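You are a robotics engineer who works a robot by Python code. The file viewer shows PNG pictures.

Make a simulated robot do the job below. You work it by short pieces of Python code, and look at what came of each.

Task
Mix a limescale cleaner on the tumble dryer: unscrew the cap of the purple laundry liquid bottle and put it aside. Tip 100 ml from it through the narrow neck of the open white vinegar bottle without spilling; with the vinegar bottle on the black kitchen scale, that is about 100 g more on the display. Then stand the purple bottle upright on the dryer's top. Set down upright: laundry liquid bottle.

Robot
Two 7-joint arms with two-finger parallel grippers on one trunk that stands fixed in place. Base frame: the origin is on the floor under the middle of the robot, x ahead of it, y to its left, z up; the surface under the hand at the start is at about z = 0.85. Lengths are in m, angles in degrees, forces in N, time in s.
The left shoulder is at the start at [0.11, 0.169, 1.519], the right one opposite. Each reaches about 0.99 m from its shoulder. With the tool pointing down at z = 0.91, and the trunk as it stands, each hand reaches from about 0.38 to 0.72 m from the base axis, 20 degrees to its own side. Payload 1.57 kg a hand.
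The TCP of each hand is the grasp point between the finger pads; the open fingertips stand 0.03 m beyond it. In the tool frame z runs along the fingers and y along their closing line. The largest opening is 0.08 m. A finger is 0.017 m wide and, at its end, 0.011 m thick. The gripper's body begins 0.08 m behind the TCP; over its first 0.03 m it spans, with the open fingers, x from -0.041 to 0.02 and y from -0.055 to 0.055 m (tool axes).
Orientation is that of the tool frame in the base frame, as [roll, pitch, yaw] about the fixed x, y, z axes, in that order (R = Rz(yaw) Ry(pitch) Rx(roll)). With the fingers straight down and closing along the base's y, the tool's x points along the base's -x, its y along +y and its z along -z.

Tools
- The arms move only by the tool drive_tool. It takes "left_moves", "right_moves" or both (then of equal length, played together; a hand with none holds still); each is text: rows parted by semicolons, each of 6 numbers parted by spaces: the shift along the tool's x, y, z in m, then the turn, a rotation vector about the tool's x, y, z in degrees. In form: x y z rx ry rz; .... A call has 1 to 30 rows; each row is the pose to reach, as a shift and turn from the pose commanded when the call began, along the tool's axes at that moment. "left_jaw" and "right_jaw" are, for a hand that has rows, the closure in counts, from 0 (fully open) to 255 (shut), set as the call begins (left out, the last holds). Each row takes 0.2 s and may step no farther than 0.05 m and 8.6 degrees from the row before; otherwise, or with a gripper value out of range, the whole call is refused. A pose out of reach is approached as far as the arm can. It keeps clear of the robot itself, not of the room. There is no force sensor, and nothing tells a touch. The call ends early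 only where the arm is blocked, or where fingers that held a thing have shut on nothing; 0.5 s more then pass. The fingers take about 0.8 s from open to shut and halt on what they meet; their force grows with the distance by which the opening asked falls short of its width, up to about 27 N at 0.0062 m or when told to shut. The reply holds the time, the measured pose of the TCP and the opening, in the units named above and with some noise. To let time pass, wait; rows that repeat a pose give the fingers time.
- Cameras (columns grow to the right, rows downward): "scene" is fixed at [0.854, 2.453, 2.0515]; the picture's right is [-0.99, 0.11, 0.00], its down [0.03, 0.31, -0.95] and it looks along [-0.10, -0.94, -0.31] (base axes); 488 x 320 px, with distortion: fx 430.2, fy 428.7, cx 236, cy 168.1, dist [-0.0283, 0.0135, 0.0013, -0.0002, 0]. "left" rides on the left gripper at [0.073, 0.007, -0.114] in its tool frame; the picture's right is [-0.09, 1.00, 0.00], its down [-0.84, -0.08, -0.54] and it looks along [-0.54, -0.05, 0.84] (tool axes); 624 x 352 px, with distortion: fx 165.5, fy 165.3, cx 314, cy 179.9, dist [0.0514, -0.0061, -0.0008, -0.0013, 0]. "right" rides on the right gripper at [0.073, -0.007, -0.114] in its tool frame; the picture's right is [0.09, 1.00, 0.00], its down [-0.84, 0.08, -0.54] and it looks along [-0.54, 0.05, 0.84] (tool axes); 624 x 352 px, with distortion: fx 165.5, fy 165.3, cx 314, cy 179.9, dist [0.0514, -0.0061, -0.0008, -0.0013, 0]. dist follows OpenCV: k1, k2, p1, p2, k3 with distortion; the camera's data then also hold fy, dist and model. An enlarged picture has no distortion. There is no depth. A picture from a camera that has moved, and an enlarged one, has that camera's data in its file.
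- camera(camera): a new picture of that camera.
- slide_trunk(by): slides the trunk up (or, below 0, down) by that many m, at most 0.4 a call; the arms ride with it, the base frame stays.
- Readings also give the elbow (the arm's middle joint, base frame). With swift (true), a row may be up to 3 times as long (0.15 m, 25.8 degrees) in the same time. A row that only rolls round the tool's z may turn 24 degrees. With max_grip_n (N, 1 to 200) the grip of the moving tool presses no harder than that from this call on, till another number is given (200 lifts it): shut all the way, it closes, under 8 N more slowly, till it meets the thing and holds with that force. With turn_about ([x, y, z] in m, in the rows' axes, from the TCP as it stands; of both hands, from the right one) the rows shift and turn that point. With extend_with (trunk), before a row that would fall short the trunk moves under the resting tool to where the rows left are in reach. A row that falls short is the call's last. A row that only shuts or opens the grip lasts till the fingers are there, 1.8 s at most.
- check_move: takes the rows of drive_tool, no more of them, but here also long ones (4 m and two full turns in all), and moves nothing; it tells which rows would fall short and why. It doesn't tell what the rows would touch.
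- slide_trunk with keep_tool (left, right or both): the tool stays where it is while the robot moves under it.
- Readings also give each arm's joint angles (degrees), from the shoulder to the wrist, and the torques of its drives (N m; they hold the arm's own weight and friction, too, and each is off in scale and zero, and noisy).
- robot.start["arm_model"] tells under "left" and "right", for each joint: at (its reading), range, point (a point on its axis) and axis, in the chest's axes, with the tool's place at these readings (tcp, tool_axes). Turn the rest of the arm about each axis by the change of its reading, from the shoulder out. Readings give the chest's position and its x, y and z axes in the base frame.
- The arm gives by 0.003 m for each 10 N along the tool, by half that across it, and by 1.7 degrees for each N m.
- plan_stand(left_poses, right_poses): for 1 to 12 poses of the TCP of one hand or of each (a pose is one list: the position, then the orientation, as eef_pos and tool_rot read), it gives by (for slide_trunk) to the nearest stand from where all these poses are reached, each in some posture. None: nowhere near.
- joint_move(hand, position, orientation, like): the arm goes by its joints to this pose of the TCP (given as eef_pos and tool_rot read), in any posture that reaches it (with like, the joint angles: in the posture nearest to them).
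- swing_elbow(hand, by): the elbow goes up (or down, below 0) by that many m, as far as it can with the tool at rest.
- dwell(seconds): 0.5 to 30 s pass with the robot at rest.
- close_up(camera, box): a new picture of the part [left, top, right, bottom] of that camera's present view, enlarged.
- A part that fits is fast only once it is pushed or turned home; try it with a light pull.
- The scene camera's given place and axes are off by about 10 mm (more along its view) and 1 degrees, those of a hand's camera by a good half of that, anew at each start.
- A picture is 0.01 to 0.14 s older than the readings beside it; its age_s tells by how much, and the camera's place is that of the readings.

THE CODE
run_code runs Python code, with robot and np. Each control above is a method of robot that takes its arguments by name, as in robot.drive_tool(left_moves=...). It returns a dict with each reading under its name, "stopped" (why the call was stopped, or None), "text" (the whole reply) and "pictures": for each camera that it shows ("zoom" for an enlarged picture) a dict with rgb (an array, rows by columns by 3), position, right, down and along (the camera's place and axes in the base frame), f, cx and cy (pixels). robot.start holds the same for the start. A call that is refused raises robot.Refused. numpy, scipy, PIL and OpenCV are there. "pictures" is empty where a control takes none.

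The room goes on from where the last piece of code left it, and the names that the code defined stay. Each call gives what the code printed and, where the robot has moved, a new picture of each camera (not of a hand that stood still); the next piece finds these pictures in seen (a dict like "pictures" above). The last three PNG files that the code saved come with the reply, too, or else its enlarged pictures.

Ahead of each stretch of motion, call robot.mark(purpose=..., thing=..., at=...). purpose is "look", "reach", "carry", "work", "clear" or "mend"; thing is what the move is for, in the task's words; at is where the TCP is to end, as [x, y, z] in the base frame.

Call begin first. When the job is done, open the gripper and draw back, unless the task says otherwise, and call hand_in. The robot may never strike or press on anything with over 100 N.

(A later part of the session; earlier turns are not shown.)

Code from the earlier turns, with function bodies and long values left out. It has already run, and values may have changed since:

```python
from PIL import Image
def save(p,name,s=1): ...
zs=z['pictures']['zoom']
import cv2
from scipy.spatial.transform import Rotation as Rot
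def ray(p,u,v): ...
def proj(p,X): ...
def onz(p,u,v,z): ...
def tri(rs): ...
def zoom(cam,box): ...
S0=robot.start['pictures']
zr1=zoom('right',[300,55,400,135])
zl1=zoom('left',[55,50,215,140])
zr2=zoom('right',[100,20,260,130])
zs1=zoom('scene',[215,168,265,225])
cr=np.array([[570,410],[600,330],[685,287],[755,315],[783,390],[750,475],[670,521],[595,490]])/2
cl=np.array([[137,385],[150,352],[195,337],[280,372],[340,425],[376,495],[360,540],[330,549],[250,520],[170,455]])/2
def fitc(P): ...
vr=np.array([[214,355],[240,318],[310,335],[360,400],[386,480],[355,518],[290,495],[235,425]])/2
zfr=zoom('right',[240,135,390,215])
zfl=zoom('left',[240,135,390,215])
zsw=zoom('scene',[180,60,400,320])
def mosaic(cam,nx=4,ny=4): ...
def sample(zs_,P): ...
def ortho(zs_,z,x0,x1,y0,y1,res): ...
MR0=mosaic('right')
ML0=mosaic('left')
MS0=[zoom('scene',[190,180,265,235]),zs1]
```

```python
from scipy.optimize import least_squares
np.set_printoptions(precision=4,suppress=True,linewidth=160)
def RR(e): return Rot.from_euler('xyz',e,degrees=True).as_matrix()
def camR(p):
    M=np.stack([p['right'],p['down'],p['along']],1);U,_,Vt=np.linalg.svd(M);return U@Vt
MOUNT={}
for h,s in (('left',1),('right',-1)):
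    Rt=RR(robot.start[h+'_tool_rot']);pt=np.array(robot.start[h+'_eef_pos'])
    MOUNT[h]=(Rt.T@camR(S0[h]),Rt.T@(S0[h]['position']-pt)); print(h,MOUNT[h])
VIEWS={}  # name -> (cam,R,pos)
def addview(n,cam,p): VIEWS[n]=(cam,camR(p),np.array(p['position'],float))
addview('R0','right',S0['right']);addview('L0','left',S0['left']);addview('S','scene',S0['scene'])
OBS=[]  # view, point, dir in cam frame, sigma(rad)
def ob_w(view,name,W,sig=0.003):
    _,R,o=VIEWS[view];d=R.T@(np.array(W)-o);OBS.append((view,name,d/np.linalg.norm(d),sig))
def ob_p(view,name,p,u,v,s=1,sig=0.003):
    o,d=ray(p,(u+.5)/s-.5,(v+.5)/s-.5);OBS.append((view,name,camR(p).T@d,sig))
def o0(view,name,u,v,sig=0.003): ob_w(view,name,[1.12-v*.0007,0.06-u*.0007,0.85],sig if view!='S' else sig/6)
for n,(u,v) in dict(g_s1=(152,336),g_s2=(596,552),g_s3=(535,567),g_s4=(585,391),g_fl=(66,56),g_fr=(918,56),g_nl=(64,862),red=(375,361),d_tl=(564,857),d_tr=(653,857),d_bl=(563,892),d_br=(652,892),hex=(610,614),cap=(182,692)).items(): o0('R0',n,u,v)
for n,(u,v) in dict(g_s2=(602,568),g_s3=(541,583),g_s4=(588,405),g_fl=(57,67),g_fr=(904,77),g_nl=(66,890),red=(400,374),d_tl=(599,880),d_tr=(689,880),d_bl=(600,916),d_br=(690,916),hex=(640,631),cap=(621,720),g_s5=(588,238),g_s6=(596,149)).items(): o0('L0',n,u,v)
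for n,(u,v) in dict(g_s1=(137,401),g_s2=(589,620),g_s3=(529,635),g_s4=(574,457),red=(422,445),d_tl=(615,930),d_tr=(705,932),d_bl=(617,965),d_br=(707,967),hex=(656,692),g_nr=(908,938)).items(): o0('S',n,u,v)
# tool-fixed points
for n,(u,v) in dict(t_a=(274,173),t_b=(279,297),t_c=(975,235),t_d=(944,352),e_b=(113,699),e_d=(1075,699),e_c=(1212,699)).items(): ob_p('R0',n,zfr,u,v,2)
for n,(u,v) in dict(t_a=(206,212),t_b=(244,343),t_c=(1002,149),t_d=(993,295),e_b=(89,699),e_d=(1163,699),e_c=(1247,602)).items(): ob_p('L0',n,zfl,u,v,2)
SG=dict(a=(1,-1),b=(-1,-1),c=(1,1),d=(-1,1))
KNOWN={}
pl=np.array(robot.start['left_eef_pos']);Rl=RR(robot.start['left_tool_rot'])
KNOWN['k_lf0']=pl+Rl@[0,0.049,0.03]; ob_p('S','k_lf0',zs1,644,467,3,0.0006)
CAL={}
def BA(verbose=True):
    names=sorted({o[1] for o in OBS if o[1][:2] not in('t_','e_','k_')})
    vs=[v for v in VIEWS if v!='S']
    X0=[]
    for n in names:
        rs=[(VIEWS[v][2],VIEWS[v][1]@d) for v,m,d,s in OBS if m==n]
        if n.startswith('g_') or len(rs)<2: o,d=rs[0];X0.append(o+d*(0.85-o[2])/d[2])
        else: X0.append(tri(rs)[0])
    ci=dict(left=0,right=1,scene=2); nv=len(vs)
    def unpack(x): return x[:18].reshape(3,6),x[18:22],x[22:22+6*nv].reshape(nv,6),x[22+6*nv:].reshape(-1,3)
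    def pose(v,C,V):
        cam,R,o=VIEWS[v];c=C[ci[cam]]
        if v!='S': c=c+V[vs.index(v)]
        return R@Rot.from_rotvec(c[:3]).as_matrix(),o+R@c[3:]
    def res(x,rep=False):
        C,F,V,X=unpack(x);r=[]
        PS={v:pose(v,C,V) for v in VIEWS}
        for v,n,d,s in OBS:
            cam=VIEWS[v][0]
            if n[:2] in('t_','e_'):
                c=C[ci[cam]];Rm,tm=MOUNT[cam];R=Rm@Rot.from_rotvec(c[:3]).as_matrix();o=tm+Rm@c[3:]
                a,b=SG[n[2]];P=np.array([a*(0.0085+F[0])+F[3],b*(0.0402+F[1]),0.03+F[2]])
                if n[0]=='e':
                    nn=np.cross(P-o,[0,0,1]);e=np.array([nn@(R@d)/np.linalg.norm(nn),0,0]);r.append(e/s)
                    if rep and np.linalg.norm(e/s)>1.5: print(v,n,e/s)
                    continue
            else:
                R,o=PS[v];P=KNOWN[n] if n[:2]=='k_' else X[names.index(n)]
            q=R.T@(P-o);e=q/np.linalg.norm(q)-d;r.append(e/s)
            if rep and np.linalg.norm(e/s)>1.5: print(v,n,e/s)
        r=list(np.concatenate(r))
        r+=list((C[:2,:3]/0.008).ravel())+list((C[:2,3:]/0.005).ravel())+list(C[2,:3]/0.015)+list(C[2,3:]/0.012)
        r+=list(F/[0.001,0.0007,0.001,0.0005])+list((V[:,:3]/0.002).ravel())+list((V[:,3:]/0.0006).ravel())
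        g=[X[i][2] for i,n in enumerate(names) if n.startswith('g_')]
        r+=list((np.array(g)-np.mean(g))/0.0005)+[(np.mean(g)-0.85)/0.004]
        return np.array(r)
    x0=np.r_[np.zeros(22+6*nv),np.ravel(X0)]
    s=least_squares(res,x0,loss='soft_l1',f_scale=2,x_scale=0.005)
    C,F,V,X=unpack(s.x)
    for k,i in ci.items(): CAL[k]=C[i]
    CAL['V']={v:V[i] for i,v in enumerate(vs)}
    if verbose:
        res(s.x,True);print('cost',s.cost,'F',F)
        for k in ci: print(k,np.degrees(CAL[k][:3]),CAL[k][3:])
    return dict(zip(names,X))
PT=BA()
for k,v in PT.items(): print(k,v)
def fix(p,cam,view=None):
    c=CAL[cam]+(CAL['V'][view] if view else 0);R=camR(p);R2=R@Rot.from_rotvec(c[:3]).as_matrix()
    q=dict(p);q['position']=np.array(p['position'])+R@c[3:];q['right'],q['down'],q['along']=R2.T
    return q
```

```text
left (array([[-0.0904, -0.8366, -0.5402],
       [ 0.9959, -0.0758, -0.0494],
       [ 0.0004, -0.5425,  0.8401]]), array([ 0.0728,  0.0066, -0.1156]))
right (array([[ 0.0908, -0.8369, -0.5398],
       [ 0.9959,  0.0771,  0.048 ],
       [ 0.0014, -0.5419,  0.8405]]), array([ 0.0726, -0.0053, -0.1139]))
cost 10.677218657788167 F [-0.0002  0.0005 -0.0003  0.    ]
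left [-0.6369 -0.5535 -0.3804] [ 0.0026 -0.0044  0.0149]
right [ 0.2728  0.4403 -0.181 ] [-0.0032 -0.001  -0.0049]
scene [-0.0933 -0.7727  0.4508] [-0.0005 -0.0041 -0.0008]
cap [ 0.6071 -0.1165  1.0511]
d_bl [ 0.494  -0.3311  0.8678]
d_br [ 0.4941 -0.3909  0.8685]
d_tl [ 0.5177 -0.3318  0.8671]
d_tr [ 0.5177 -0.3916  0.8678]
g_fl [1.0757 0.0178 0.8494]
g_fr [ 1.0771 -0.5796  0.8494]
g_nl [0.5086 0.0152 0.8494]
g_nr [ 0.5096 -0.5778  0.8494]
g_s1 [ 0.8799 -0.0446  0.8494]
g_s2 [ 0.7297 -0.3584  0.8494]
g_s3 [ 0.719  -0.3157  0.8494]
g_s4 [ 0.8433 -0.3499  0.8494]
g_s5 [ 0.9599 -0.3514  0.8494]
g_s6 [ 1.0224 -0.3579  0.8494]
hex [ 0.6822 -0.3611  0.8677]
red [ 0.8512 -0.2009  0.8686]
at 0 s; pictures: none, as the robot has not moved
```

```python
MOUNT['left']=(MOUNT['left'][0],np.array([0.0728,0.0067,-0.114]));MOUNT['right']=(MOUNT['right'][0],np.array([0.0728,-0.0067,-0.114]))
PT=BA();print(PT['cap'],PT['g_s1'],PT['hex'])
from PIL import ImageDraw
def ring(c,z,a,b=None,yaw=0,n=2,N=120):
    b=b or a;t=np.linspace(0,2*np.pi,N)
    x=a*np.sign(np.cos(t))*abs(np.cos(t))**(2/n);y=b*np.sign(np.sin(t))*abs(np.sin(t))**(2/n)
    cy,sy=np.cos(np.radians(yaw)),np.sin(np.radians(yaw))
    return np.c_[c[0]+cy*x-sy*y,c[1]+sy*x+cy*y,np.full(N,z)]
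def sd(p,P,pts,s):
    hull=cv2.convexHull((proj(p,P)*s+(s-1)/2).astype(np.float32))
    return np.array([cv2.pointPolygonTest(hull,(float(u),float(v)),True) for u,v in pts])
def overlay(p,curves,name,s=2):
    im=Image.fromarray(np.asarray(p['rgb'])).resize((p['rgb'].shape[1]*s,p['rgb'].shape[0]*s),Image.LANCZOS);d=ImageDraw.Draw(im)
    for P in curves: d.line([tuple(q) for q in proj(p,P)*s+(s-1)/2],fill=(0,255,0),width=1)
    im.save(name)
R1,L1,R2,S1=fix(zr1,'right','R0'),fix(zl1,'left','L0'),fix(zr2,'right','R0'),fix(zs1,'scene')
def f(x):
    cx,cy,a,b,yaw,n,zt=x
    P=np.r_[ring((cx,cy),0.853,a,b,yaw,n),ring((cx,cy),zt,a,b,yaw,n)]
    return np.r_[sd(R1,P,[(398,350),(415,275),(460,195),(500,156),(540,143),(630,140),(680,152),(730,188),(762,230),(772,280),(440,465),(470,507),(520,538),(565,549),(610,538),(410,400)],2),
      sd(L1,P,[(520,185),(720,176),(920,168),(985,182),(1040,225),(1070,280),(1078,360),(1072,415),(1050,437),(900,489),(760,541)],2),
      sd(S1,P,[(597,600),(601,850),(786,600),(786,850),(690,893)],3),(cx-PT['cap'][0])/.001,(cy-PT['cap'][1])/.001]
s=least_squares(f,[.607,-.1165,.037,.028,-18,2.8,.98],x_scale=[.001,.001,.001,.001,1,.1,.003],diff_step=1e-3);print(s.x,s.fun.round(1));PB=s.x
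def g(x):
    cx,cy,r,zt,rn,zn=x
    P=np.r_[ring((cx,cy),0.872,r),ring((cx,cy),zt,r)]
    return np.r_[sd(R2,P,[(600,175),(740,198),(880,222),(940,245),(980,305),(999,400),(990,465),(950,498),(850,535),(760,568)],2),
      sd(S1,P,[(524,230),(529,480),(531,570),(719,240),(720,360)],3),sd(L1,P,[(30,264),(100,272),(160,300),(100,597),(250,561)],2),
      sd(R2,ring((cx,cy),zn,rn),[(214,355),(222,325),(245,317),(355,518),(290,497),(235,425),(386,490),(365,405),(320,345)],2),(zt-1.06)/.01]
s=least_squares(g,[.612,-.35,.04,1.06,.0135,1.11],x_scale=.001,diff_step=1e-3);print(s.x,s.fun.round(1));VB=s.x
cur=[ring(PB[:2],z,*PB[2:6]) for z in (.853,PB[6])]+[ring(PT['cap'],z,.0172) for z in (PT['cap'][2],PT['cap'][2]-.02)]+[ring(VB[:2],.872,VB[2]),ring(VB[:2],VB[3],VB[2]),ring(VB[:2],VB[5],VB[4])]
overlay(L1,cur[:5],'a.png');overlay(R2,cur[4:],'b.png');overlay(S1,cur,'c.png',3)
```

```text
cost 9.6944688048657 F [-0.0002  0.0005 -0.0003  0.    ]
left [-0.649  -0.4556 -0.3541] [ 0.0023 -0.0037  0.0137]
right [ 0.2511  0.4257 -0.1941] [-0.0018 -0.0009 -0.0045]
scene [-0.0875 -0.792   0.4425] [ 0.0002 -0.0038  0.0005]
[ 0.6072 -0.1156  1.0524] [ 0.8799 -0.0436  0.85  ] [ 0.6824 -0.3596  0.8685]
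[  0.6079  -0.1157   0.0355   0.0264 -22.5915   2.7332   0.9823] [ 1.  -2.  -0.3  1.7  1.1 -0.8 -1.   0.7  0.1 -2.6  1.1  0.9  1.   1.6  0.6 -0.2 -0.9 -1.  -0.1  1.3  5.5  1.3  1.2 -0.7 -0.1 -0.3 -4.  -0.9 -0.9 -1.2  0.5
 -0.9  0.7 -0.1]
[ 0.6128 -0.3663  0.0411  1.06    0.0138  1.0979] [ 0.2  0.5  1.3 -5.3  4.4 11.5 -1.7 -6.1 -7.  -7.5  5.   5.2  5.5 -1.9 -1.7  2.4 -1.7 -2.2  3.5  1.1  6.2 -6.3 -6.4 -7.9 -3.9 10.8  2.8 10.4 -0.8 -0. ]
at 0 s; pictures: a.png, b.png, c.png
```

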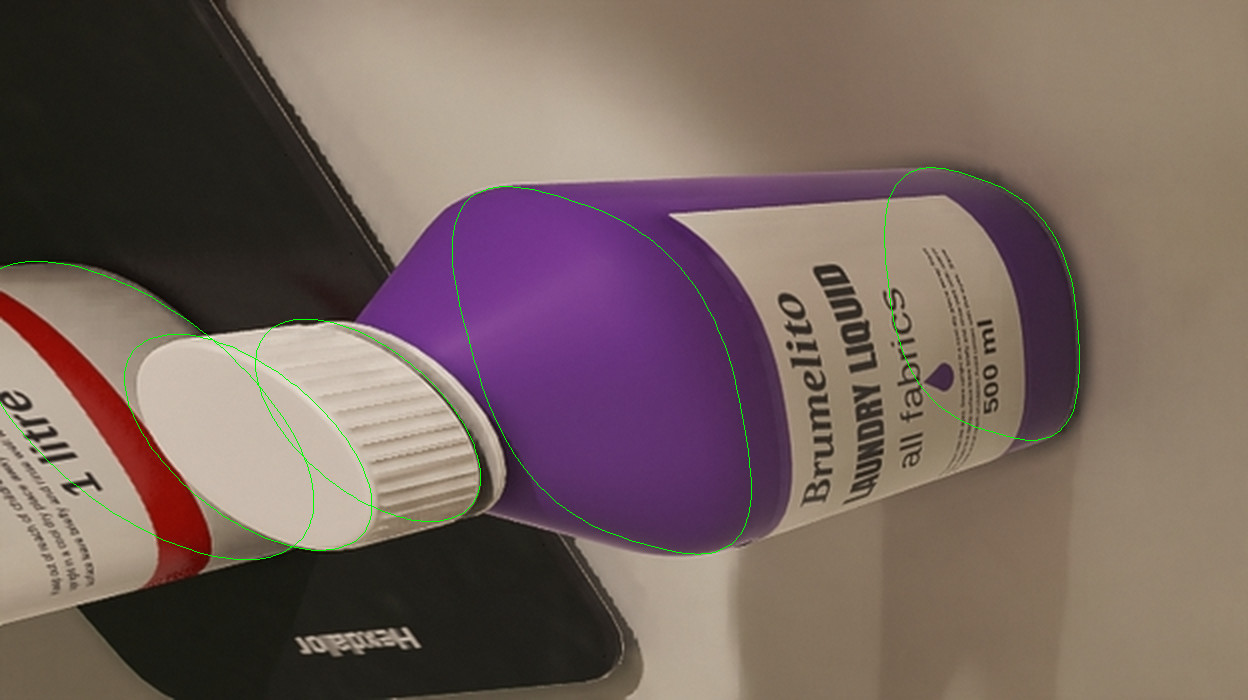

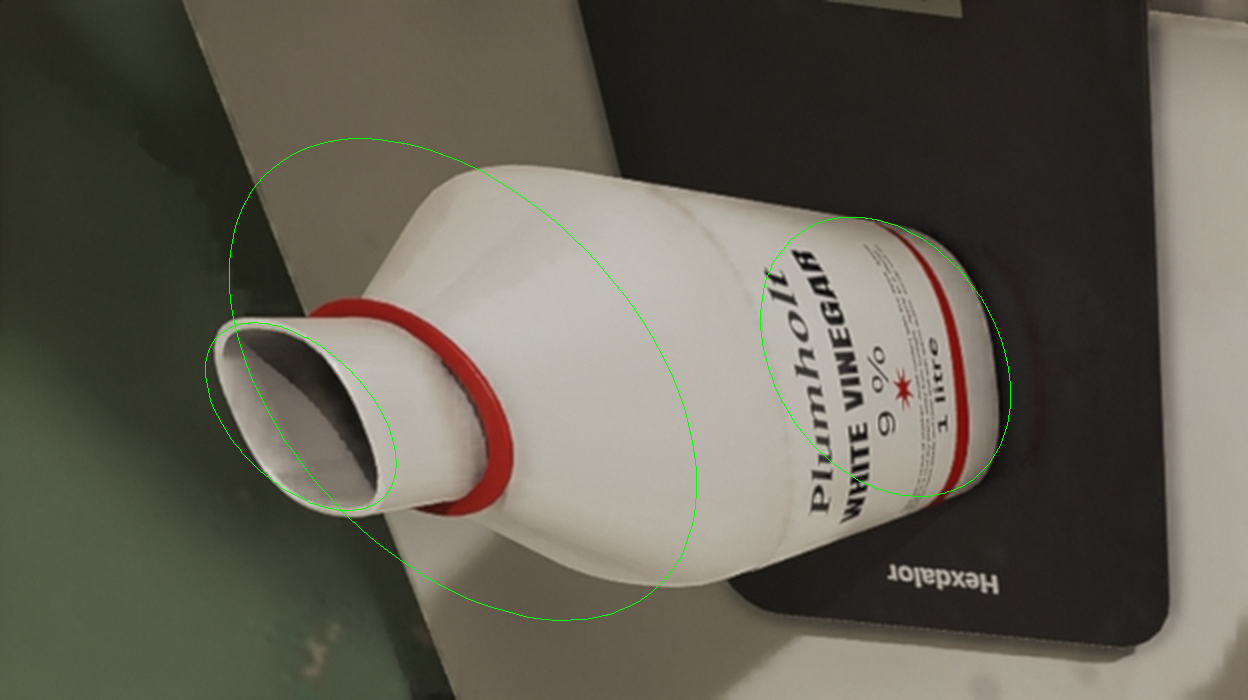

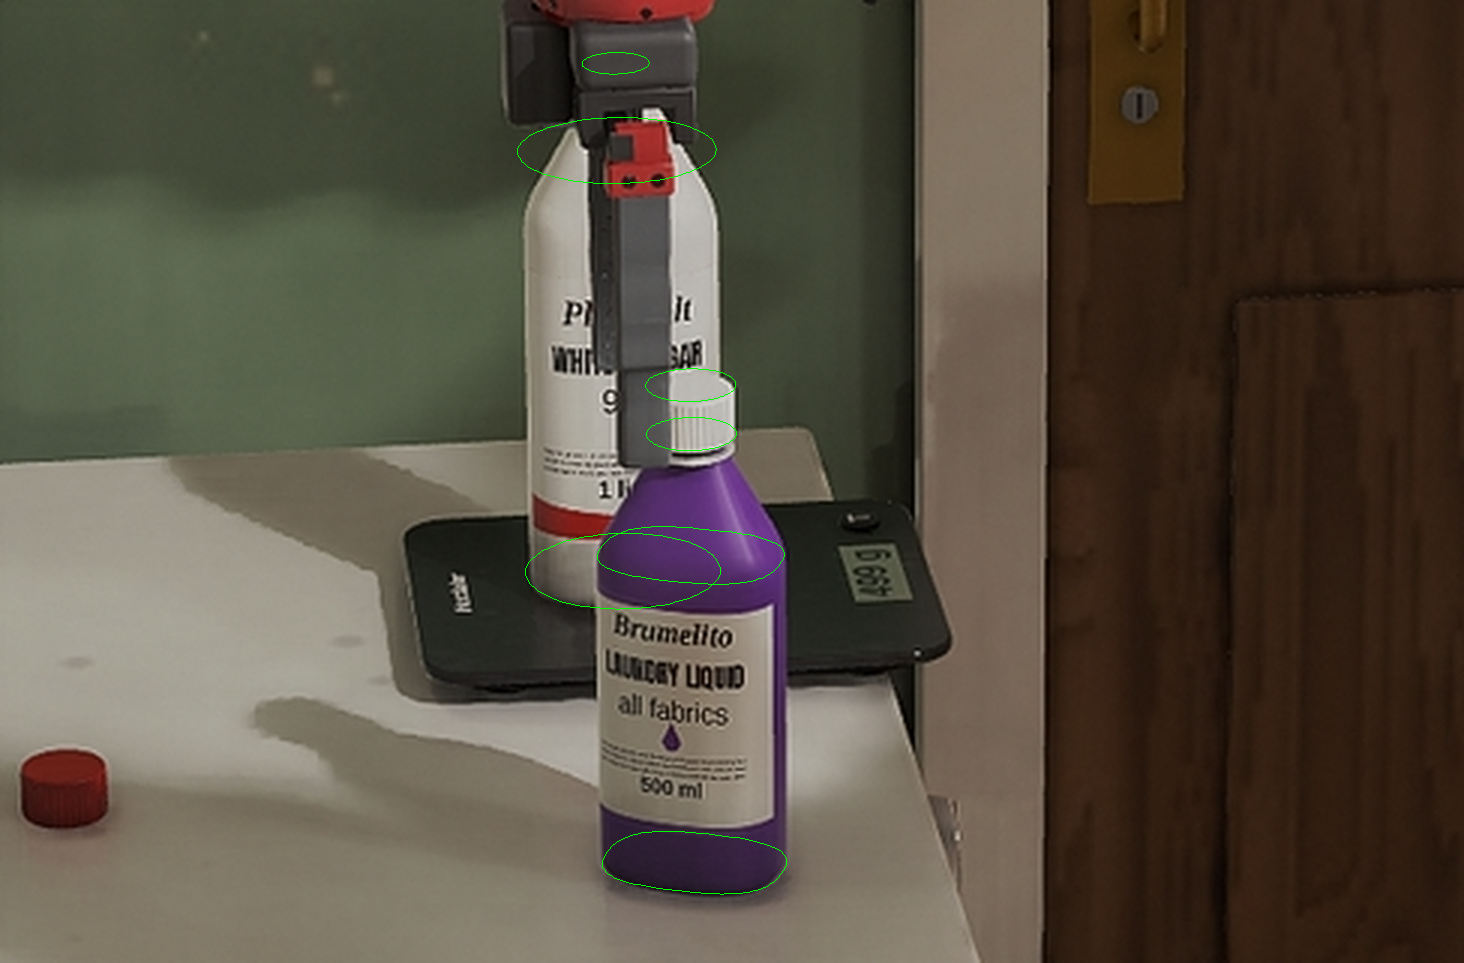

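```python
def rx(a): c,s=np.cos(np.radians(a)),np.sin(np.radians(a));return np.array([[1,0,0],[0,c,-s],[0,s,c]])
def ry(a): c,s=np.cos(np.radians(a)),np.sin(np.radians(a));return np.array([[c,0,s],[0,1,0],[-s,0,c]])
def rz(a): c,s=np.cos(np.radians(a)),np.sin(np.radians(a));return np.array([[c,-s,0],[s,c,0],[0,0,1]])
MY=np.diag([1,-1,1.])
def fk(q,hand='left',chest=(0.0047,0.0006,1.4332)):
    s=0.0577;p=np.array([0.1049,0.1694,0.0859]);R=rz(q[0]);pts=[p];dn=np.array([0,0,-1.])
    p=p+R@dn*0.0846
    for k,M in ((3,ry(-q[1])),(2,rx(q[2])),(4,ry(-q[3]))):
        for i in range(k): pts.append(p);R=R@M;p=p+R@dn*s
    pts.append(p);R=R@rz(q[4]);p=p+R@dn*0.0548;M=ry(-q[5])
    for i in range(3): pts.append(p);R=R@M;p=p+R@dn*(s if i<2 else 0.215)
    R=R@np.diag([-1,1,-1.])@rz(-q[6]);pts=np.array(pts)
    if hand=='right': p=MY@p;R=MY@R@MY;pts=pts@MY
    return p+chest,R,pts+chest
AM=robot.start['arm_model']
for h in ('left','right'):
    p,R,_=fk(AM[h]['at'],h,np.zeros(3));print(p,AM[h]['tcp'],R)
LIM=np.array(AM['left']['range'])
def ik(p,R,q0,hand,chest,w=0.002):
    def r(q):
        a,B,_=fk(q,hand,chest)
        return np.r_[(a-p)*10,Rot.from_matrix(B@R.T).as_rotvec(),w*(q-q0)/(LIM[:,1]-LIM[:,0])*10]
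    s=least_squares(r,np.clip(q0,LIM[:,0]+1.1,LIM[:,1]-1.1),bounds=(LIM[:,0]+1,LIM[:,1]-1),max_nfev=60)
    return s.x,np.linalg.norm(s.fun[:6])
def side(yaw,pitch=0,up=True):
    R=np.array([[0,0,1],[0,-1,0],[1,0,0.]])
    if not up: R=R@rz(180)
    return rz(yaw)@ry(pitch)@R
DOWN=np.diag([-1,1,-1.])
rng=np.random.default_rng(0)
for hand in ('left','right'):
  for dz in (0,-.15,-.3):
    ch=np.array([0.0047,0.0006,1.4332+dz])
    for up,pit in ((True,5),(False,25)):
        out=[]
        for k in range(6):
            q,e=ik(np.array([.6075,-.1157,.93]),side(-22.6,pit,up),np.r_[AM[hand]['at'][:4],rng.uniform(LIM[4:,0],LIM[4:,1])],hand,ch)
            if e<2e-3: out.append(q.round(0).tolist())
        print(hand,dz,up,out[:3])
print(robot.check_move(left_moves='0.1 -0.1 0.1 0 -60 0'))
```

```text
[ 0.6469  0.1696 -0.2448] [0.6468, 0.1696, -0.2433] [[-1.     -0.0026  0.0018]
 [-0.0026  1.     -0.0009]
 [-0.0018 -0.0009 -1.    ]]
[ 0.6469 -0.1693 -0.2426] [0.6467, -0.1693, -0.2413] [[-1.      0.0005  0.0021]
 [ 0.0005  1.      0.0003]
 [-0.0021  0.0003 -1.    ]]
left 0 True [[24.0, -1.0, -23.0, 11.0, -74.0, 10.0, -167.0], [38.0, 13.0, -26.0, -13.0, -14.0, 23.0, 145.0], [-82.0, 20.0, 21.0, -16.0, 19.0, 25.0, -162.0]]
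left 0 False [[79.0, 7.0, -35.0, -16.0, 1.0, 15.0, -75.0], [79.0, 7.0, -35.0, -16.0, 1.0, 15.0, -75.0], [79.0, 7.0, -35.0, -16.0, 1.0, 15.0, -75.0]]
left -0.15 True [[-4.0, -3.0, -31.0, 24.0, -152.0, 8.0, -91.0]]
left -0.15 False [[-16.0, 1.0, -33.0, 28.0, -34.0, -15.0, -38.0], [-14.0, 1.0, -35.0, 27.0, -35.0, -14.0, -41.0], [-18.0, 2.0, -29.0, 28.0, -32.0, -16.0, -32.0]]
left -0.3 True [[-27.0, 3.0, -35.0, 32.0, -23.0, -14.0, 127.0], [-27.0, 3.0, -35.0, 32.0, -23.0, -14.0, 127.0], [-27.0, 3.0, -35.0, 32.0, -23.0, -14.0, 127.0]]
left -0.3 False [[-30.0, 9.0, -34.0, 33.0, 126.0, 23.0, 145.0], [-30.0, 9.0, -35.0, 33.0, -55.0, -23.0, -36.0], [-30.0, 9.0, -35.0, 33.0, -55.0, -23.0, -36.0]]
right 0 True [[49.0, 14.0, -30.0, -16.0, -159.0, -34.0, -35.0], [109.0, -21.0, -18.0, 17.0, -121.0, 24.0, -171.0], [65.0, -11.0, -26.0, 12.0, 108.0, -15.0, -11.0]]
right 0 False [[12.0, -2.0, -26.0, 20.0, 70.0, 7.0, -117.0], [12.0, -3.0, -27.0, 20.0, 68.0, 7.0, -117.0]]
right -0.15 True [[-4.0, -3.0, -29.0, 25.0, -139.0, -6.0, -98.0], [1.0, -4.0, -33.0, 24.0, -163.0, -5.0, -80.0]]
right -0.15 False [[-14.0, 1.0, -32.0, 30.0, -82.0, -13.0, 16.0], [-11.0, 0.0, -35.0, 29.0, 94.0, 12.0, -165.0]]
right -0.3 True [[-25.0, 3.0, -35.0, 33.0, -94.0, -8.0, -167.0], [-26.0, 3.0, -33.0, 33.0, 88.0, 9.0, 13.0], [-25.0, 3.0, -35.0, 33.0, 86.0, 8.0, 13.0]]
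right -0.3 False [[-27.0, 9.0, -35.0, 35.0, -92.0, -19.0, -6.0]]
{'stopped': None, 'text': 'left hand would fall short: row 1 (row 1: joint 3, 6 at its end (1 is at the shoulder); short by 0.167 m and 57.0 degrees; the last pose is in reach with the trunk moved by 0.05 m; with extend_with the robot looks for a place from which the rows are in reach)', 'left hand would fall short': 'row 1 (row 1: joint 3, 6 at its end (1 is at the shoulder); short by 0.167 m and 57.0 degrees; the last pose is in reach with the trunk moved by 0.05 m; with extend_with the robot looks for a place from which the rows are in reach)', 'pictures': {}}
at 0 s; pictures: scene
```

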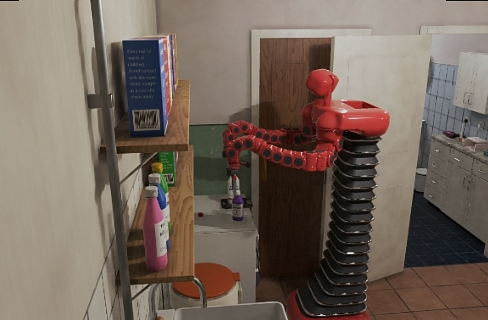

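```python
CH=np.array([0.0047,0.0006,1.4332]);BC=np.array([.6075,-.1157]);YAW=-22.6;ZG=0.925
RG=side(YAW,0);PG=np.r_[BC,ZG];PRE=PG-0.10*RG[:,2]+[0,0,0.01]
MID=LIM.mean(1);HALF=(LIM[:,1]-LIM[:,0])/2
def ikm(p,R,q0,hand,chest=CH,w=0.02):
    def r(q):
        a,B,_=fk(q,hand,chest)
        return np.r_[(a-p)*30,3*Rot.from_matrix(B@R.T).as_rotvec(),w*((q-MID)/HALF)**3]
    s=least_squares(r,np.clip(q0,LIM[:,0]+1.1,LIM[:,1]-1.1),bounds=(LIM[:,0]+.5,LIM[:,1]-.5),max_nfev=200)
    return s.x,np.linalg.norm(s.fun[:6])
VN=np.array([.612,-.365,1.098]);LIP=np.array([1.05-ZG,0.013,0])
def pourpose(th,yaw,lip):
    R=side(yaw)@rz(th);return lip-R@LIP,R
q=np.array([24,-1,-23,11,106,-10,13.])
for nm,(p,R) in [('pre',(PRE,RG)),('g',(PG,RG)),('lift',(PG+[0,0,.1],RG))]+[(f'p{t} {y}',pourpose(t,y,VN+[0,0,.01])) for y in (-22.6,-10) for t in (45,70,100)]:
    q,e=ikm(p,R,q,'left');print(nm,p,q.round(0),round(e,4),fk(q)[2][9])
    if nm=='pre': QPRE=q.copy()
q0=np.array(AM['left']['at'])
for t in np.linspace(0,1,11):
    p,R,pts=fk(q0+(QPRE-q0)*t);print(round(t,1),p,'tip',p+R@[0,0,.03],'cam',p+R@[.073,0,-.114],'wr',pts[-1])
q=np.array(AM['right']['at'])
for nm,(p,R) in [('cap',(np.r_[BC,1.064],DOWN)),('place',(np.array([.665,-.215,.882]),DOWN)),('obs',(np.array([.522,-.469,1.07]),rz(-32)@DOWN))]:
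    q,e=ik(p,R,q,'right',CH);print(nm,q.round(0),round(e,4),fk(q,'right')[2][[5,7,9,11]].ravel())
```

```text
pre [ 0.5152 -0.0773  0.935 ] [ 21.  -8. -20.  17.  92. -15.  29.] 0.0 [0.1231 0.0194 1.0437]
g [ 0.6075 -0.1157  0.925 ] [ 62.  -6. -23.   6.  75. -16.   9.] 0.0 [0.2363 0.0177 1.0545]
lift [ 0.6075 -0.1157  1.025 ] [ -4.  -1. -20.  19.  97.  -5.  42.] 0.0001 [0.1919 0.0247 1.0589]
p45 -22.6 [ 0.6495 -0.2749  1.0288] [-41.  13.  -5.   8.  47.  11.  84.] 0.0 [ 0.2917 -0.0455  1.0891]
p70 -22.6 [ 0.6588 -0.2525  1.0775] [-29.  10. -11.  13.  56.   7.  35.] 0.0 [ 0.2813 -0.0316  1.0934]
p100 -22.6 [ 0.6584 -0.2534  1.1425] [-24.   9. -17.  17.  86.   6. -37.] 0.0 [ 0.2719 -0.0454  1.1201]
p45 -10 [ 0.6289 -0.2689  1.0288] [-46.  14.  -7.   5.  60.  18.  77.] 0.0 [ 0.2733 -0.0829  1.1041]
p70 -10 [ 0.6332 -0.2449  1.0775] [-36.  11. -12.  12.  62.  14.  30.] 0.0 [ 0.2552 -0.0604  1.0986]
p100 -10 [ 0.633  -0.246   1.1425] [-36.  10. -14.  16.  75.  13. -22.] 0.0 [ 0.2473 -0.0696  1.1194]
0.0 [0.6516 0.1702 1.1884] tip [0.6516 0.1701 1.1584] cam [0.5784 0.1701 1.3023] wr [0.6512 0.1704 1.4034]
0.1 [0.6563 0.074  1.1673] tip [0.6566 0.0636 1.1392] cam [0.582  0.1153 1.2727] wr [0.6539 0.1486 1.369 ]
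0.2 [ 0.655  -0.0094  1.1674] tip [ 0.6554 -0.0288  1.1444] cam [0.5806 0.0638 1.2536] wr [0.6523 0.1289 1.3319]
0.3 [ 0.6528 -0.0725  1.1793] tip [ 0.6538 -0.0982  1.1638] cam [0.5763 0.0203 1.2413] wr [0.6458 0.1114 1.2904]
0.4 [ 0.6527 -0.1126  1.1915] tip [ 0.6555 -0.1415  1.1843] cam [ 0.5706 -0.0122  1.2304] wr [0.6327 0.0951 1.2434]
0.5 [ 0.6545 -0.1313  1.1934] tip [ 0.6606 -0.1606  1.1937] cam [ 0.5636 -0.0334  1.2154] wr [0.611  0.0793 1.191 ]
0.6 [ 0.6545 -0.1334  1.1772] tip [ 0.6652 -0.1608  1.1831] cam [ 0.5533 -0.0447  1.1918] wr [0.5784 0.0632 1.1347]
0.7 [ 0.6469 -0.1247  1.1396] tip [ 0.6628 -0.1486  1.1484] cam [ 0.5364 -0.0485  1.1575] wr [0.5331 0.0467 1.0771]
0.8 [ 0.6247 -0.1104  1.0824] tip [ 0.6457 -0.1301  1.0908] cam [ 0.5091 -0.047   1.113 ] wr [0.4741 0.0306 1.022 ]
0.9 [ 0.582  -0.0942  1.0113] tip [ 0.6071 -0.1096  1.0166] cam [ 0.4677 -0.0418  1.0615] wr [0.4014 0.0162 0.9733]
1.0 [ 0.5152 -0.0773  0.935 ] tip [ 0.5429 -0.0888  0.935 ] cam [ 0.4099 -0.0335  1.008 ] wr [0.3167 0.0054 0.935 ]
cap [ 46.  23. -35.   6. -18. -38.  18.] 0.1395 [ 0.2474 -0.262   1.3053  0.3519 -0.2141  1.2975  0.4588 -0.1743  1.3137  0.5616 -0.1425  1.3465]
place [ 19.  22.  -9.   2.  -7. -25.  -0.] 0.0005 [ 0.2708 -0.2141  1.2939  0.3781 -0.2134  1.2516  0.4879 -0.2136  1.2161  0.5965 -0.2144  1.1865]
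obs [ 86.  36. -35.  -5.  19. -27.  11.] 0.0987 [ 0.1559 -0.3546  1.4024  0.2666 -0.3859  1.4099  0.3753 -0.4226  1.3986  0.4779 -0.4616  1.3739]
at 0 s; pictures: none, as the robot has not moved
```

```python
from scipy.spatial.transform import Slerp
CMD={'left':(np.array([0.655,0.17,1.186]),DOWN.copy()),'right':(np.array([0.655,-0.169,1.188]),DOWN.copy())}
for h in CMD:
    Rm,tm=MOUNT[h];R=camR(S0[h])@Rm.T;print(h,S0[h]['position']-R@tm)
def rows(poses,base):
    p0,R0=base
    return '; '.join(' '.join(f'{x:.5f}' for x in np.r_[R0.T@(p-p0),Rot.from_matrix(R0.T@R).as_rotvec(degrees=True)]) for p,R in poses)
def slerp(Ra,Rb,t): return Ra@Rot.from_rotvec(Rot.from_matrix(Ra.T@Rb).as_rotvec()*t).as_matrix()
def sm(t): t=np.clip(t,0,1);return t*t*(3-2*t)
def bez(P,t):
    P=[np.array(p,float) for p in P]
    while len(P)>1: P=[a*(1-t)+b*t for a,b in zip(P,P[1:])]
    return P[0]
def steps(poses,base):
    ps=[base]+list(poses)
    return max(np.linalg.norm(a[0]-b[0]) for a,b in zip(ps,ps[1:])),max(np.degrees(Rot.from_matrix(a[1].T@b[1]).magnitude()) for a,b in zip(ps,ps[1:]))
WQ=np.array([1,3,2,4,1,3,1.])
def track(poses,q,hand,chest=CH,W=np.ones(7),show=3):
    q=np.array(q,float);out=[]
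    for i,(p,R) in enumerate(poses):
        q0=np.clip(q,LIM[:,0]+.01,LIM[:,1]-.01)
        def r(q):
            a,B,_=fk(q,hand,chest);return np.r_[(a-p)*30,3*Rot.from_matrix(B@R.T).as_rotvec(),0.001*W*(q-q0)]
        s=least_squares(r,q0,bounds=(LIM[:,0],LIM[:,1]),max_nfev=40);q=s.x;out.append(q)
        if show and (i%show==0 or i==len(poses)-1): print(i,p,q.round(0),round(np.linalg.norm(s.fun[:6]),3),fk(q,hand,chest)[2][9])
    return out
Rmid=fk(q0+(QPRE-q0)*.5)[1]
def approachL(N=28):
    o=[]
    for t in np.arange(1,N+1)/N:
        R=slerp(DOWN,Rmid,2*t) if t<.5 else slerp(Rmid,RG,2*t-1)
        o.append((bez([CMD['left'][0],[.60,.10,1.04],[.47,.0,.95],PRE],t),R))
    return o
AP=approachL();print(steps(AP,CMD['left']))
seq=[(PG,RG),(PG+[0,0,.08],RG)]+[pourpose(t,YAW,VN+[0,0,.012]) for t in (45,70,100)]
for W in (np.ones(7),WQ**.5): track(AP+seq,AM['left']['at'],'left',W=W,show=2);print()
print(robot.check_move(left_moves=rows(AP[3::4]+seq,CMD['left']))['text'])
print(robot.check_move(right_moves=rows([(np.r_[BC,1.12],DOWN@rz(120)),(np.r_[BC,1.064],DOWN@rz(135)),(np.r_[BC,1.064],DOWN@rz(0)),(np.r_[BC,1.064],DOWN@rz(-170)),(np.r_[BC,1.10],DOWN@rz(-170)),(np.array([.665,-.215,1.05]),DOWN@rz(-60)),(np.array([.665,-.215,.882]),DOWN),(np.array([.665,-.215,1.17]),DOWN),(np.array([.55,-.469,1.17]),rz(-32)@DOWN),(np.array([.522,-.469,1.07]),rz(-32)@DOWN)],CMD['right']))['text'])
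```

```text
left [0.6551 0.1695 1.1862]
right [ 0.6546 -0.1682  1.1878]
(np.float64(0.01827600692634065), np.float64(6.749934560117746))
0 [0.6488 0.1624 1.1706] [ 53.  29. -34.   7.   5. -38.  18.] 0.0 [0.4642 0.2431 1.3896]
2 [0.635  0.1465 1.141 ] [ 60.  25. -36.   8.   4. -38.  18.] 0.0 [0.4466 0.2625 1.3424]
4 [0.6198 0.1299 1.1133] [ 63.  19. -36.  10.   1. -39.  14.] 0.042 [0.429  0.2653 1.2894]
6 [0.6036 0.1127 1.0873] [ 67.  14. -36.  11.   1. -39.  10.] 0.073 [0.4084 0.2654 1.2427]
8 [0.587  0.095  1.0632] [ 73.   9. -36.  11.  -0. -39.   4.] 0.05 [0.3848 0.2567 1.1995]
10 [0.5706 0.0768 1.041 ] [ 80.   4. -35.  11.  -0. -39.  -1.] 0.0 [0.3618 0.2447 1.1601]
12 [0.5549 0.0584 1.0208] [ 87.   2. -31.   9.   8. -38.  -5.] 0.0 [0.3394 0.2444 1.1173]
14 [0.5405 0.0398 1.0025] [ 88.  -0. -28.  10.  12. -39.  -5.] 0.0 [0.3172 0.2142 1.0838]
16 [0.5279 0.0211 0.9863] [ 76.  -3. -23.  14.  28. -39.   4.] 0.0 [0.2835 0.1678 1.0552]
18 [0.5176 0.0025 0.9721] [ 78.  -6. -22.  16.  29. -39.   8.] 0.0 [0.2607 0.1229 1.0485]
20 [ 0.5102 -0.0159  0.96  ] [ 81. -10. -21.  18.  30. -38.  13.] 0.0 [0.2436 0.0794 1.0504]
22 [ 0.5063 -0.034   0.9501] [ 84. -13. -19.  19.  31. -37.  17.] 0.0 [0.2324 0.0377 1.0595]
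24 [ 0.5064 -0.0517  0.9424] [ 87. -16. -18.  21.  32. -36.  21.] 0.0 [ 0.2272 -0.0013  1.0752]
26 [ 0.511  -0.0689  0.9369] [ 89. -19. -18.  21.  34. -34.  25.] 0.0 [ 0.228  -0.0367  1.0968]
28 [ 0.6075 -0.1157  0.925 ] [ 93. -16. -19.  12.  33. -24.  17.] 0.0 [ 0.2707 -0.0288  1.0893]
30 [ 0.6495 -0.2749  1.0308] [100. -22. -17.   9.  32. -18. -51.] 0.005 [ 0.3022 -0.1142  1.1733]
32 [ 0.6584 -0.2534  1.1445] [  72.  -24.  -36.    9.   24.  -14. -101.] 0.206 [ 0.2774 -0.108   1.2393]

0 [0.6488 0.1624 1.1706] [ 53.  30. -34.   6.   6. -38.  18.] 0.0 [0.4641 0.2442 1.3919]
2 [0.635  0.1465 1.141 ] [ 61.  25. -36.   8.   6. -37.  18.] 0.001 [0.4464 0.2662 1.347 ]
4 [0.6198 0.1299 1.1133] [ 63.  19. -36.  10.   1. -39.  14.] 0.042 [0.429  0.2653 1.2894]
6 [0.6036 0.1127 1.0873] [ 67.  14. -36.  11.   1. -39.  10.] 0.073 [0.4085 0.2654 1.2427]
8 [0.587  0.095  1.0632] [ 73.   9. -36.  11.  -0. -39.   4.] 0.05 [0.3848 0.2567 1.1995]
10 [0.5706 0.0768 1.041 ] [ 80.   4. -35.  11.  -0. -39.  -1.] 0.0 [0.3618 0.2447 1.1601]
12 [0.5549 0.0584 1.0208] [ 87.   3. -31.   9.   8. -38.  -5.] 0.001 [0.3394 0.2439 1.1168]
14 [0.5405 0.0398 1.0025] [ 87.  -0. -27.  10.  14. -39.  -5.] 0.001 [0.3167 0.2144 1.0829]
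16 [0.5279 0.0211 0.9863] [ 76.  -3. -23.  14.  28. -39.   4.] 0.0 [0.2835 0.1678 1.0552]
18 [0.5176 0.0025 0.9721] [ 78.  -6. -22.  16.  29. -39.   9.] 0.0 [0.2604 0.123  1.0482]
20 [ 0.5102 -0.0159  0.96  ] [ 80. -10. -20.  18.  30. -38.  13.] 0.0 [0.2425 0.0796 1.0496]
22 [ 0.5063 -0.034   0.9501] [ 83. -13. -19.  19.  32. -37.  17.] 0.0 [0.2303 0.038  1.0584]
24 [ 0.5064 -0.0517  0.9424] [ 85. -16. -18.  20.  34. -36.  21.] 0.0 [ 0.2242 -0.0012  1.0739]
26 [ 0.511  -0.0689  0.9369] [ 87. -18. -18.  21.  35. -34.  25.] 0.0 [ 0.2248 -0.0366  1.0958]
28 [ 0.6075 -0.1157  0.925 ] [ 97. -17. -18.  13.  30. -25.  16.] 0.001 [ 0.278  -0.0315  1.0939]
30 [ 0.6495 -0.2749  1.0308] [101. -23. -16.   9.  31. -18. -51.] 0.005 [ 0.3045 -0.1153  1.1758]
32 [ 0.6584 -0.2534  1.1445] [  72.  -24.  -36.    9.   24.  -14. -101.] 0.206 [ 0.2774 -0.108   1.2393]

left hand would fall short: row 2, 3, 4, 12 (row 2: joint 3, 6 at its end (1 is at the shoulder); short by 0.067 m and 25.0 degrees; another posture of the arm reaches the last pose; with extend_with the robot looks for a place from which the rows are in reach)
right hand would fall short: row 1, 2, 3, 4, 5, 6, 9, 10 (row 1: joint 3, 6 at its end (1 is at the shoulder); short by 0.072 m and 86.0 degrees; the last pose is in reach with the trunk moved by 0.05 m; with extend_with the robot looks for a place from which the rows are in reach)
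at 0 s; pictures: scene
```

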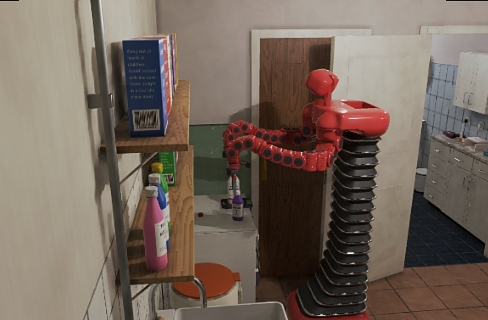

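```python
from scipy.optimize import minimize
def ikbest(p,R,hand,chest,q0s):
    out=[]
    for q0 in q0s:
        def c(x):
            a,B,_=fk(MID+HALF*x[:7],hand,chest);return np.r_[(a-p)*3,Rot.from_matrix(B@R.T).as_rotvec()]
        x0=np.r_[(np.array(q0)-MID)/HALF,1.]
        s=minimize(lambda x:x[7]+0.01*x[:7]@x[:7],x0,constraints=[dict(type='eq',fun=c),dict(type='ineq',fun=lambda x:np.r_[x[7]-x[:7],x[7]+x[:7]])],method='SLSQP',options=dict(maxiter=60))
        if np.linalg.norm(c(s.x))<1e-3: out.append((round(float(s.x[7]),2),(MID+HALF*s.x[:7]).round(0).tolist()))
    return sorted(out)
import time;t0=time.time()
for hand in ('right','left'):
    for dz in (.055,0,-.1,-.2,-.3):
        print(hand,dz,ikbest(np.r_[BC,1.064],DOWN,hand,CH+[0,0,dz],[AM[hand]['at'],[0,5,-10,25,0,-38,0]]))
for dz in (.055,0):
  for x in (.63,.65,.67,.69,.71):
    print(dz,x,ikbest(np.r_[x,-.1157,1.064],DOWN,'right',CH+[0,0,dz],[AM[hand]['at']]),ikbest(np.r_[x,-.1157,1.10],DOWN,'right',CH+[0,0,dz],[AM[hand]['at']]))
print(time.time()-t0)
```

```text
right 0.055 [(0.97, [35.0, 13.0, -35.0, 15.0, -53.0, -38.0, -3.0]), (0.97, [35.0, 13.0, -35.0, 15.0, -53.0, -38.0, -3.0])]
right 0 [(1.04, [35.0, 15.0, -37.0, 15.0, -55.0, -40.0, -3.0]), (1.04, [35.0, 15.0, -37.0, 15.0, -55.0, -40.0, -3.0])]
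right -0.1 [(1.14, [43.0, 20.0, -41.0, 14.0, -42.0, -45.0, 6.0]), (1.14, [43.0, 20.0, -41.0, 14.0, -42.0, -45.0, 6.0])]
right -0.2 [(1.04, [56.0, 37.0, -37.0, 7.0, 25.0, -40.0, 31.0]), (1.04, [56.0, 37.0, -37.0, 7.0, 25.0, -40.0, 31.0])]
right -0.3 [(1.13, [44.0, 41.0, -27.0, 7.0, 36.0, -44.0, 31.0]), (1.13, [44.0, 41.0, -27.0, 7.0, 36.0, -44.0, 31.0])]
left 0.055 [(0.71, [4.0, 28.0, -23.0, -1.0, -4.0, -28.0, 42.0]), (0.71, [4.0, 28.0, -23.0, -1.0, -4.0, -28.0, 42.0])]
left 0 [(0.77, [9.0, 30.0, -26.0, 0.0, 0.0, -30.0, 43.0]), (0.77, [9.0, 30.0, -26.0, 0.0, 0.0, -30.0, 43.0])]
left -0.1 [(0.89, [10.0, 34.0, -27.0, 2.0, 9.0, -35.0, 45.0]), (0.89, [10.0, 34.0, -27.0, 2.0, 9.0, -35.0, 45.0])]
left -0.2 [(0.99, [4.0, 37.0, -21.0, 3.0, 15.0, -39.0, 44.0]), (0.99, [4.0, 37.0, -21.0, 3.0, 15.0, -39.0, 44.0])]
left -0.3 [(1.09, [-23.0, 40.0, -4.0, 2.0, 5.0, -42.0, 33.0]), (1.09, [-23.0, 40.0, -4.0, 2.0, 5.0, -42.0, 33.0])]
0.055 0.63 [(0.93, [39.0, 16.0, -33.0, 11.0, -40.0, -36.0, 6.0])] [(0.98, [40.0, 17.0, -35.0, 11.0, -40.0, -38.0, 6.0])]
0.055 0.65 [(0.86, [40.0, 21.0, -31.0, 6.0, -24.0, -34.0, 14.0])] [(0.91, [42.0, 22.0, -33.0, 7.0, -23.0, -35.0, 15.0])]
0.055 0.67 [(0.73, [34.0, 29.0, -26.0, -2.0, -3.0, -27.0, 19.0])] [(0.79, [37.0, 28.0, -29.0, 2.0, -6.0, -31.0, 19.0])]
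0.055 0.69 [(0.71, [23.0, 28.0, -19.0, -1.0, -3.0, -28.0, 15.0])] [(0.75, [27.0, 29.0, -22.0, -0.0, -1.0, -29.0, 17.0])]
0.055 0.71 [(0.71, [7.0, 28.0, -8.0, -0.0, -1.0, -28.0, 9.0])] [(0.75, [14.0, 29.0, -13.0, -0.0, -1.0, -29.0, 12.0])]
0 0.63 [(1.0, [41.0, 18.0, -36.0, 12.0, -39.0, -39.0, 7.0])] [(1.04, [43.0, 20.0, -37.0, 11.0, -35.0, -40.0, 9.0])]
0 0.65 [(0.93, [42.0, 23.0, -33.0, 7.0, -22.0, -36.0, 16.0])] [(0.95, [44.0, 25.0, -34.0, 7.0, -16.0, -37.0, 18.0])]
0 0.67 [(0.81, [38.0, 28.0, -29.0, 2.0, -4.0, -32.0, 20.0])] [(0.84, [40.0, 30.0, -30.0, 2.0, 1.0, -33.0, 21.0])]
0 0.69 [(0.77, [29.0, 30.0, -23.0, 0.0, 0.0, -30.0, 17.0])] [(0.81, [31.0, 31.0, -24.0, 1.0, 3.0, -32.0, 18.0])]
0 0.71 [(0.77, [17.0, 30.0, -15.0, 0.0, 0.0, -30.0, 13.0])] [(0.81, [19.0, 31.0, -16.0, 0.0, 2.0, -32.0, 14.0])]
0.6629006862640381
at 0 s; pictures: none, as the robot has not moved
```

```python
seeds=[[20,0,-25,20,90,-10,10],[-20,5,-25,25,90,10,0],[60,-5,-25,15,40,-20,0],[0,0,-25,25,-90,10,0],[0,0,-25,25,-90,-10,-100],[0,0,-25,25,0,10,100],[0,0,-25,25,0,10,-100]]
for hand in ('right','left'):
    print(hand)
    for nm,(p,R) in [('pre',(PRE,RG)),('g',(PG,RG))]+[(f'p{t} {y}',pourpose(t,y,VN+[0,0,.01])) for y in (-45,-22.6,0,30) for t in (45,100)]:
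        o=ikbest(p,R,hand,CH,seeds);u=[]
        for a in o:
            if a not in u:u.append(a)
        print(nm,u[:3])
print('obs')
for p in ([.52,-.47,1.08],[.56,-.49,1.08],[.58,-.49,1.12],[.52,-.44,1.12]):
    for pit in (0,20,40,60):
        print(p,pit,ikbest(np.array(p),rz(-30)@ry(-pit)@DOWN,'right',CH,[AM['right']['at'],[0,5,-10,25,0,-38,0]])[:1])
# wall
print(onz(fix(zsw,'scene'),650/3,803/3,0))
```

```text
right
pre [(0.63, [-48.0, -1.0, -3.0, 18.0, -104.0, -25.0, -66.0]), (0.66, [-52.0, -1.0, -1.0, 18.0, 82.0, 26.0, 113.0]), (0.68, [56.0, -14.0, -23.0, 15.0, 112.0, -19.0, -6.0])]
g [(0.56, [-47.0, 2.0, 5.0, 14.0, -92.0, -22.0, -59.0]), (0.6, [79.0, -12.0, -22.0, 10.0, 99.0, -19.0, -9.0]), (0.71, [-47.0, 2.0, 5.0, 14.0, 88.0, 22.0, 121.0])]
p45 -45 [(0.51, [-19.0, 6.0, 5.0, 16.0, -84.0, -20.0, -37.0]), (0.83, [-14.0, 6.0, 2.0, 16.0, 89.0, 19.0, 143.0]), (0.83, [109.0, -19.0, -30.0, 11.0, 73.0, -18.0, 29.0])]
p100 -45 [(0.5, [-11.0, 7.0, -1.0, 22.0, -81.0, -19.0, -11.0]), (0.95, [36.0, 2.0, -34.0, 15.0, 17.0, 12.0, -164.0]), (0.98, [-7.0, 7.0, -5.0, 22.0, 93.0, 18.0, 169.0])]
p45 -22.6 [(0.44, [-23.0, -2.0, 16.0, 22.0, -64.0, -15.0, -36.0]), (0.61, [35.0, -2.0, -22.0, 21.0, -75.0, 5.0, -106.0]), (0.63, [36.0, -3.0, -23.0, 21.0, 103.0, -5.0, 75.0])]
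p100 -22.6 [(0.66, [13.0, -1.0, -24.0, 28.0, -22.0, -5.0, -106.0]), (0.8, [-1.0, 0.0, -4.0, 29.0, 131.0, 11.0, 134.0]), (0.95, [22.0, -2.0, -34.0, 27.0, -156.0, 5.0, 8.0])]
p45 0 [(0.52, [6.0, -3.0, 12.0, 24.0, -21.0, 2.0, -90.0]), (0.69, [59.0, -6.0, -25.0, 24.0, 49.0, -21.0, 118.0]), (1.15, [89.0, -14.0, -41.0, 23.0, 188.0, 30.0, -87.0])]
p100 0 [(0.8, [6.0, -4.0, 29.0, 32.0, -15.0, -8.0, -10.0]), (0.87, [22.0, -3.0, -9.0, 32.0, -143.0, 14.0, 52.0]), (1.08, [31.0, -5.0, -39.0, 32.0, 21.0, -23.0, 185.0])]
p45 30 [(0.52, [21.0, 1.0, 19.0, 19.0, -47.0, 20.0, -56.0]), (0.77, [62.0, 1.0, -7.0, 21.0, 77.0, -30.0, 133.0]), (1.05, [110.0, -8.0, -36.0, 20.0, 173.0, 41.0, -78.0])]
p100 30 [(0.65, [32.0, -0.0, 23.0, 27.0, -53.0, 16.0, 27.0]), (0.84, [48.0, 0.0, 4.0, 29.0, 92.0, -25.0, -144.0]), (1.05, [18.0, -3.0, 38.0, 25.0, 172.0, -12.0, 181.0])]
left
pre [(0.53, [-75.0, -4.0, 12.0, 19.0, -88.0, -17.0, -54.0]), (0.56, [21.0, -8.0, -20.0, 17.0, 92.0, -15.0, 30.0]), (0.73, [-77.0, -5.0, 12.0, 19.0, 94.0, 18.0, 126.0])]
g [(0.59, [-84.0, 2.0, 17.0, 9.0, -97.0, -15.0, -30.0]), (0.62, [44.0, -2.0, -22.0, 5.0, 102.0, -15.0, 1.0]), (0.87, [-70.0, 3.0, 13.0, 10.0, 69.0, 14.0, 150.0])]
p45 -45 [(0.97, [-24.0, 16.0, -7.0, 2.0, 158.0, -11.0, -35.0]), (1.16, [-56.0, 18.0, 11.0, -1.0, -190.0, -13.0, -24.0]), (1.19, [-56.0, 17.0, 11.0, -0.0, -10.0, 13.0, -204.0])]
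p100 -45 [(0.35, [-15.0, 13.0, -12.0, 13.0, 58.0, -5.0, 3.0]), (0.81, [-83.0, 13.0, 29.0, 5.0, -19.0, 6.0, 140.0]), (0.95, [134.0, -13.0, -9.0, -14.0, 78.0, 4.0, -164.0])]
p45 -22.6 [(0.48, [-49.0, 13.0, -0.0, 8.0, 56.0, 11.0, 83.0]), (0.67, [-75.0, 13.0, 13.0, 5.0, -109.0, -11.0, -88.0]), (0.68, [96.0, -14.0, -18.0, -2.0, 66.0, -12.0, -76.0])]
p100 -22.6 [(0.51, [-23.0, 9.0, -18.0, 16.0, 83.0, 5.0, -36.0]), (0.8, [-36.0, 10.0, -9.0, 18.0, -76.0, -7.0, 138.0]), (1.28, [-120.0, 3.0, 38.0, 5.0, -209.0, 10.0, 9.0])]
p45 0 []
p100 0 [(0.49, [-36.0, 12.0, -18.0, 13.0, 63.0, 19.0, -13.0]), (0.91, [63.0, -21.0, -33.0, 5.0, 90.0, -16.0, -152.0]), (1.74, [116.0, -34.0, -1.0, 20.0, 243.0, 27.0, -299.0])]
p45 30 []
p100 30 []
obs
[0.52, -0.47, 1.08] 0 [(1.04, [80.0, 16.0, -38.0, 14.0, -49.0, -41.0, -11.0])]
[0.52, -0.47, 1.08] 20 [(0.94, [55.0, 10.0, -34.0, 27.0, -64.0, -37.0, -37.0])]
[0.52, -0.47, 1.08] 40 [(0.86, [43.0, 6.0, -31.0, 33.0, -48.0, -32.0, -47.0])]
[0.52, -0.47, 1.08] 60 [(0.89, [38.0, 0.0, 32.0, 34.0, 36.0, -20.0, 39.0])]
[0.56, -0.49, 1.08] 0 [(0.89, [83.0, 26.0, -32.0, 5.0, -10.0, -35.0, 8.0])]
[0.56, -0.49, 1.08] 20 [(0.92, [64.0, 12.0, -33.0, 22.0, -54.0, -36.0, -26.0])]
[0.56, -0.49, 1.08] 40 [(0.8, [50.0, 7.0, -29.0, 29.0, -42.0, -31.0, -38.0])]
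[0.56, -0.49, 1.08] 60 [(0.78, [49.0, 2.0, -28.0, 31.0, -20.0, -24.0, -48.0])]
[0.58, -0.49, 1.12] 0 [(0.84, [77.0, 32.0, -28.0, 1.0, 5.0, -33.0, 11.0])]
[0.58, -0.49, 1.12] 20 [(0.95, [66.0, 15.0, -34.0, 20.0, -52.0, -37.0, -20.0])]
[0.58, -0.49, 1.12] 40 [(0.83, [49.0, 9.0, -30.0, 29.0, -47.0, -32.0, -35.0])]
[0.58, -0.49, 1.12] 60 [(0.79, [46.0, 4.0, -29.0, 31.0, -26.0, -25.0, -44.0])]
[0.52, -0.44, 1.12] 0 [(1.11, [75.0, 16.0, -40.0, 17.0, -58.0, -43.0, -14.0])]
[0.52, -0.44, 1.12] 20 [(0.99, [47.0, 12.0, -35.0, 29.0, -74.0, -38.0, -39.0])]
[0.52, -0.44, 1.12] 40 [(0.95, [33.0, 8.0, -34.0, 36.0, -63.0, -33.0, -50.0])]
[0.52, -0.44, 1.12] 60 [(1.01, [39.0, -0.0, 6.0, 37.0, 13.0, -29.0, 5.0])]
[ 0.2924 -0.7278  0.    ]
at 0 s; pictures: none, as the robot has not moved
```

```python
CMD['left']=(np.array([0.655,0.1695,1.1865]),DOWN.copy());CMD['right']=(np.array([0.655,-0.169,1.188]),DOWN.copy())
def approachL(ctrl,qe,N=28):
    o=[];qs=[]
    for t in np.arange(1,N+1)/N:
        ql=q0+(qe-q0)*t;p=bez([CMD['left'][0]]+ctrl+[PRE],t)
        s=least_squares(lambda q:np.r_[(fk(q)[0]-p)*100,0.01*(q-ql)*WQ**.5],ql,bounds=(LIM[:,0],LIM[:,1]))
        o.append((p,fk(s.x)[1]));qs.append(s.x)
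    o[-1]=(PRE,RG)
    return o,np.array(qs)
PU=np.array([.675,-.144,ZG+.015])
seq=[(PG,RG),(PU,RG)]+[pourpose(t,YAW,VN+[0,0,.012]) for t in (45,70,105,45)]+[(PG+[0,0,.03],RG),(PG,RG),(PRE,RG)]
res={}
for nm,ctrl in dict(a=[[.66,.10,1.06],[.52,.0,.96]],b=[[.70,.08,1.10],[.52,-.02,.98]]).items():
  for j1 in (21,0,-20):
    qe=least_squares(lambda q:np.r_[(fk(q)[0]-PRE)*30,3*Rot.from_matrix(fk(q)[1]@RG.T).as_rotvec(),q[0]-j1],QPRE).x
    AP,qs=approachL(ctrl,qe);res[nm,j1]=AP,qs
    print(nm,j1,qe.round(0),steps(AP,CMD['left']),robot.check_move(left_moves=rows(AP[1::2]+seq,CMD['left']))['text'])
print(res['a',0][1][::3].round(0))
_=track(res['a',0][0]+seq,q0,'left',W=np.ones(7),show=2)
```

```text
a 21 [ 21.  -8. -20.  17.  92. -15.  30.] (np.float64(0.0156734298293646), np.float64(14.433494910724168)) left hand would fall short: row 19, 20 (row 19: joint 2, 3 at its end (1 is at the shoulder); short by 0.035 m and 18.0 degrees; another posture of the arm reaches the last pose; with extend_with the robot looks for a place from which the rows are in reach)
a 0 [  0.  -5. -15.  18. 124. -11.  18.] (np.float64(0.0156734298293646), np.float64(14.374047418747216)) left hand would fall short: row 19, 20 (row 19: joint 2, 3 at its end (1 is at the shoulder); short by 0.035 m and 18.0 degrees; another posture of the arm reaches the last pose; with extend_with the robot looks for a place from which the rows are in reach)
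Traceback (most recent call last):
  File "code13", line 17, in <module>
    AP,qs=approachL(ctrl,qe);res[nm,j1]=AP,qs
          ~~~~~~~~~^^^^^^^^^
  File "code13", line 7, in approachL
    s=least_squares(lambda q:np.r_[(fk(q)[0]-p)*100,0.01*(q-ql)*WQ**.5],ql,bounds=(LIM[:,0],LIM[:,1]))
ValueError: Initial guess is outside of provided bounds
at 0 s; pictures: scene
```

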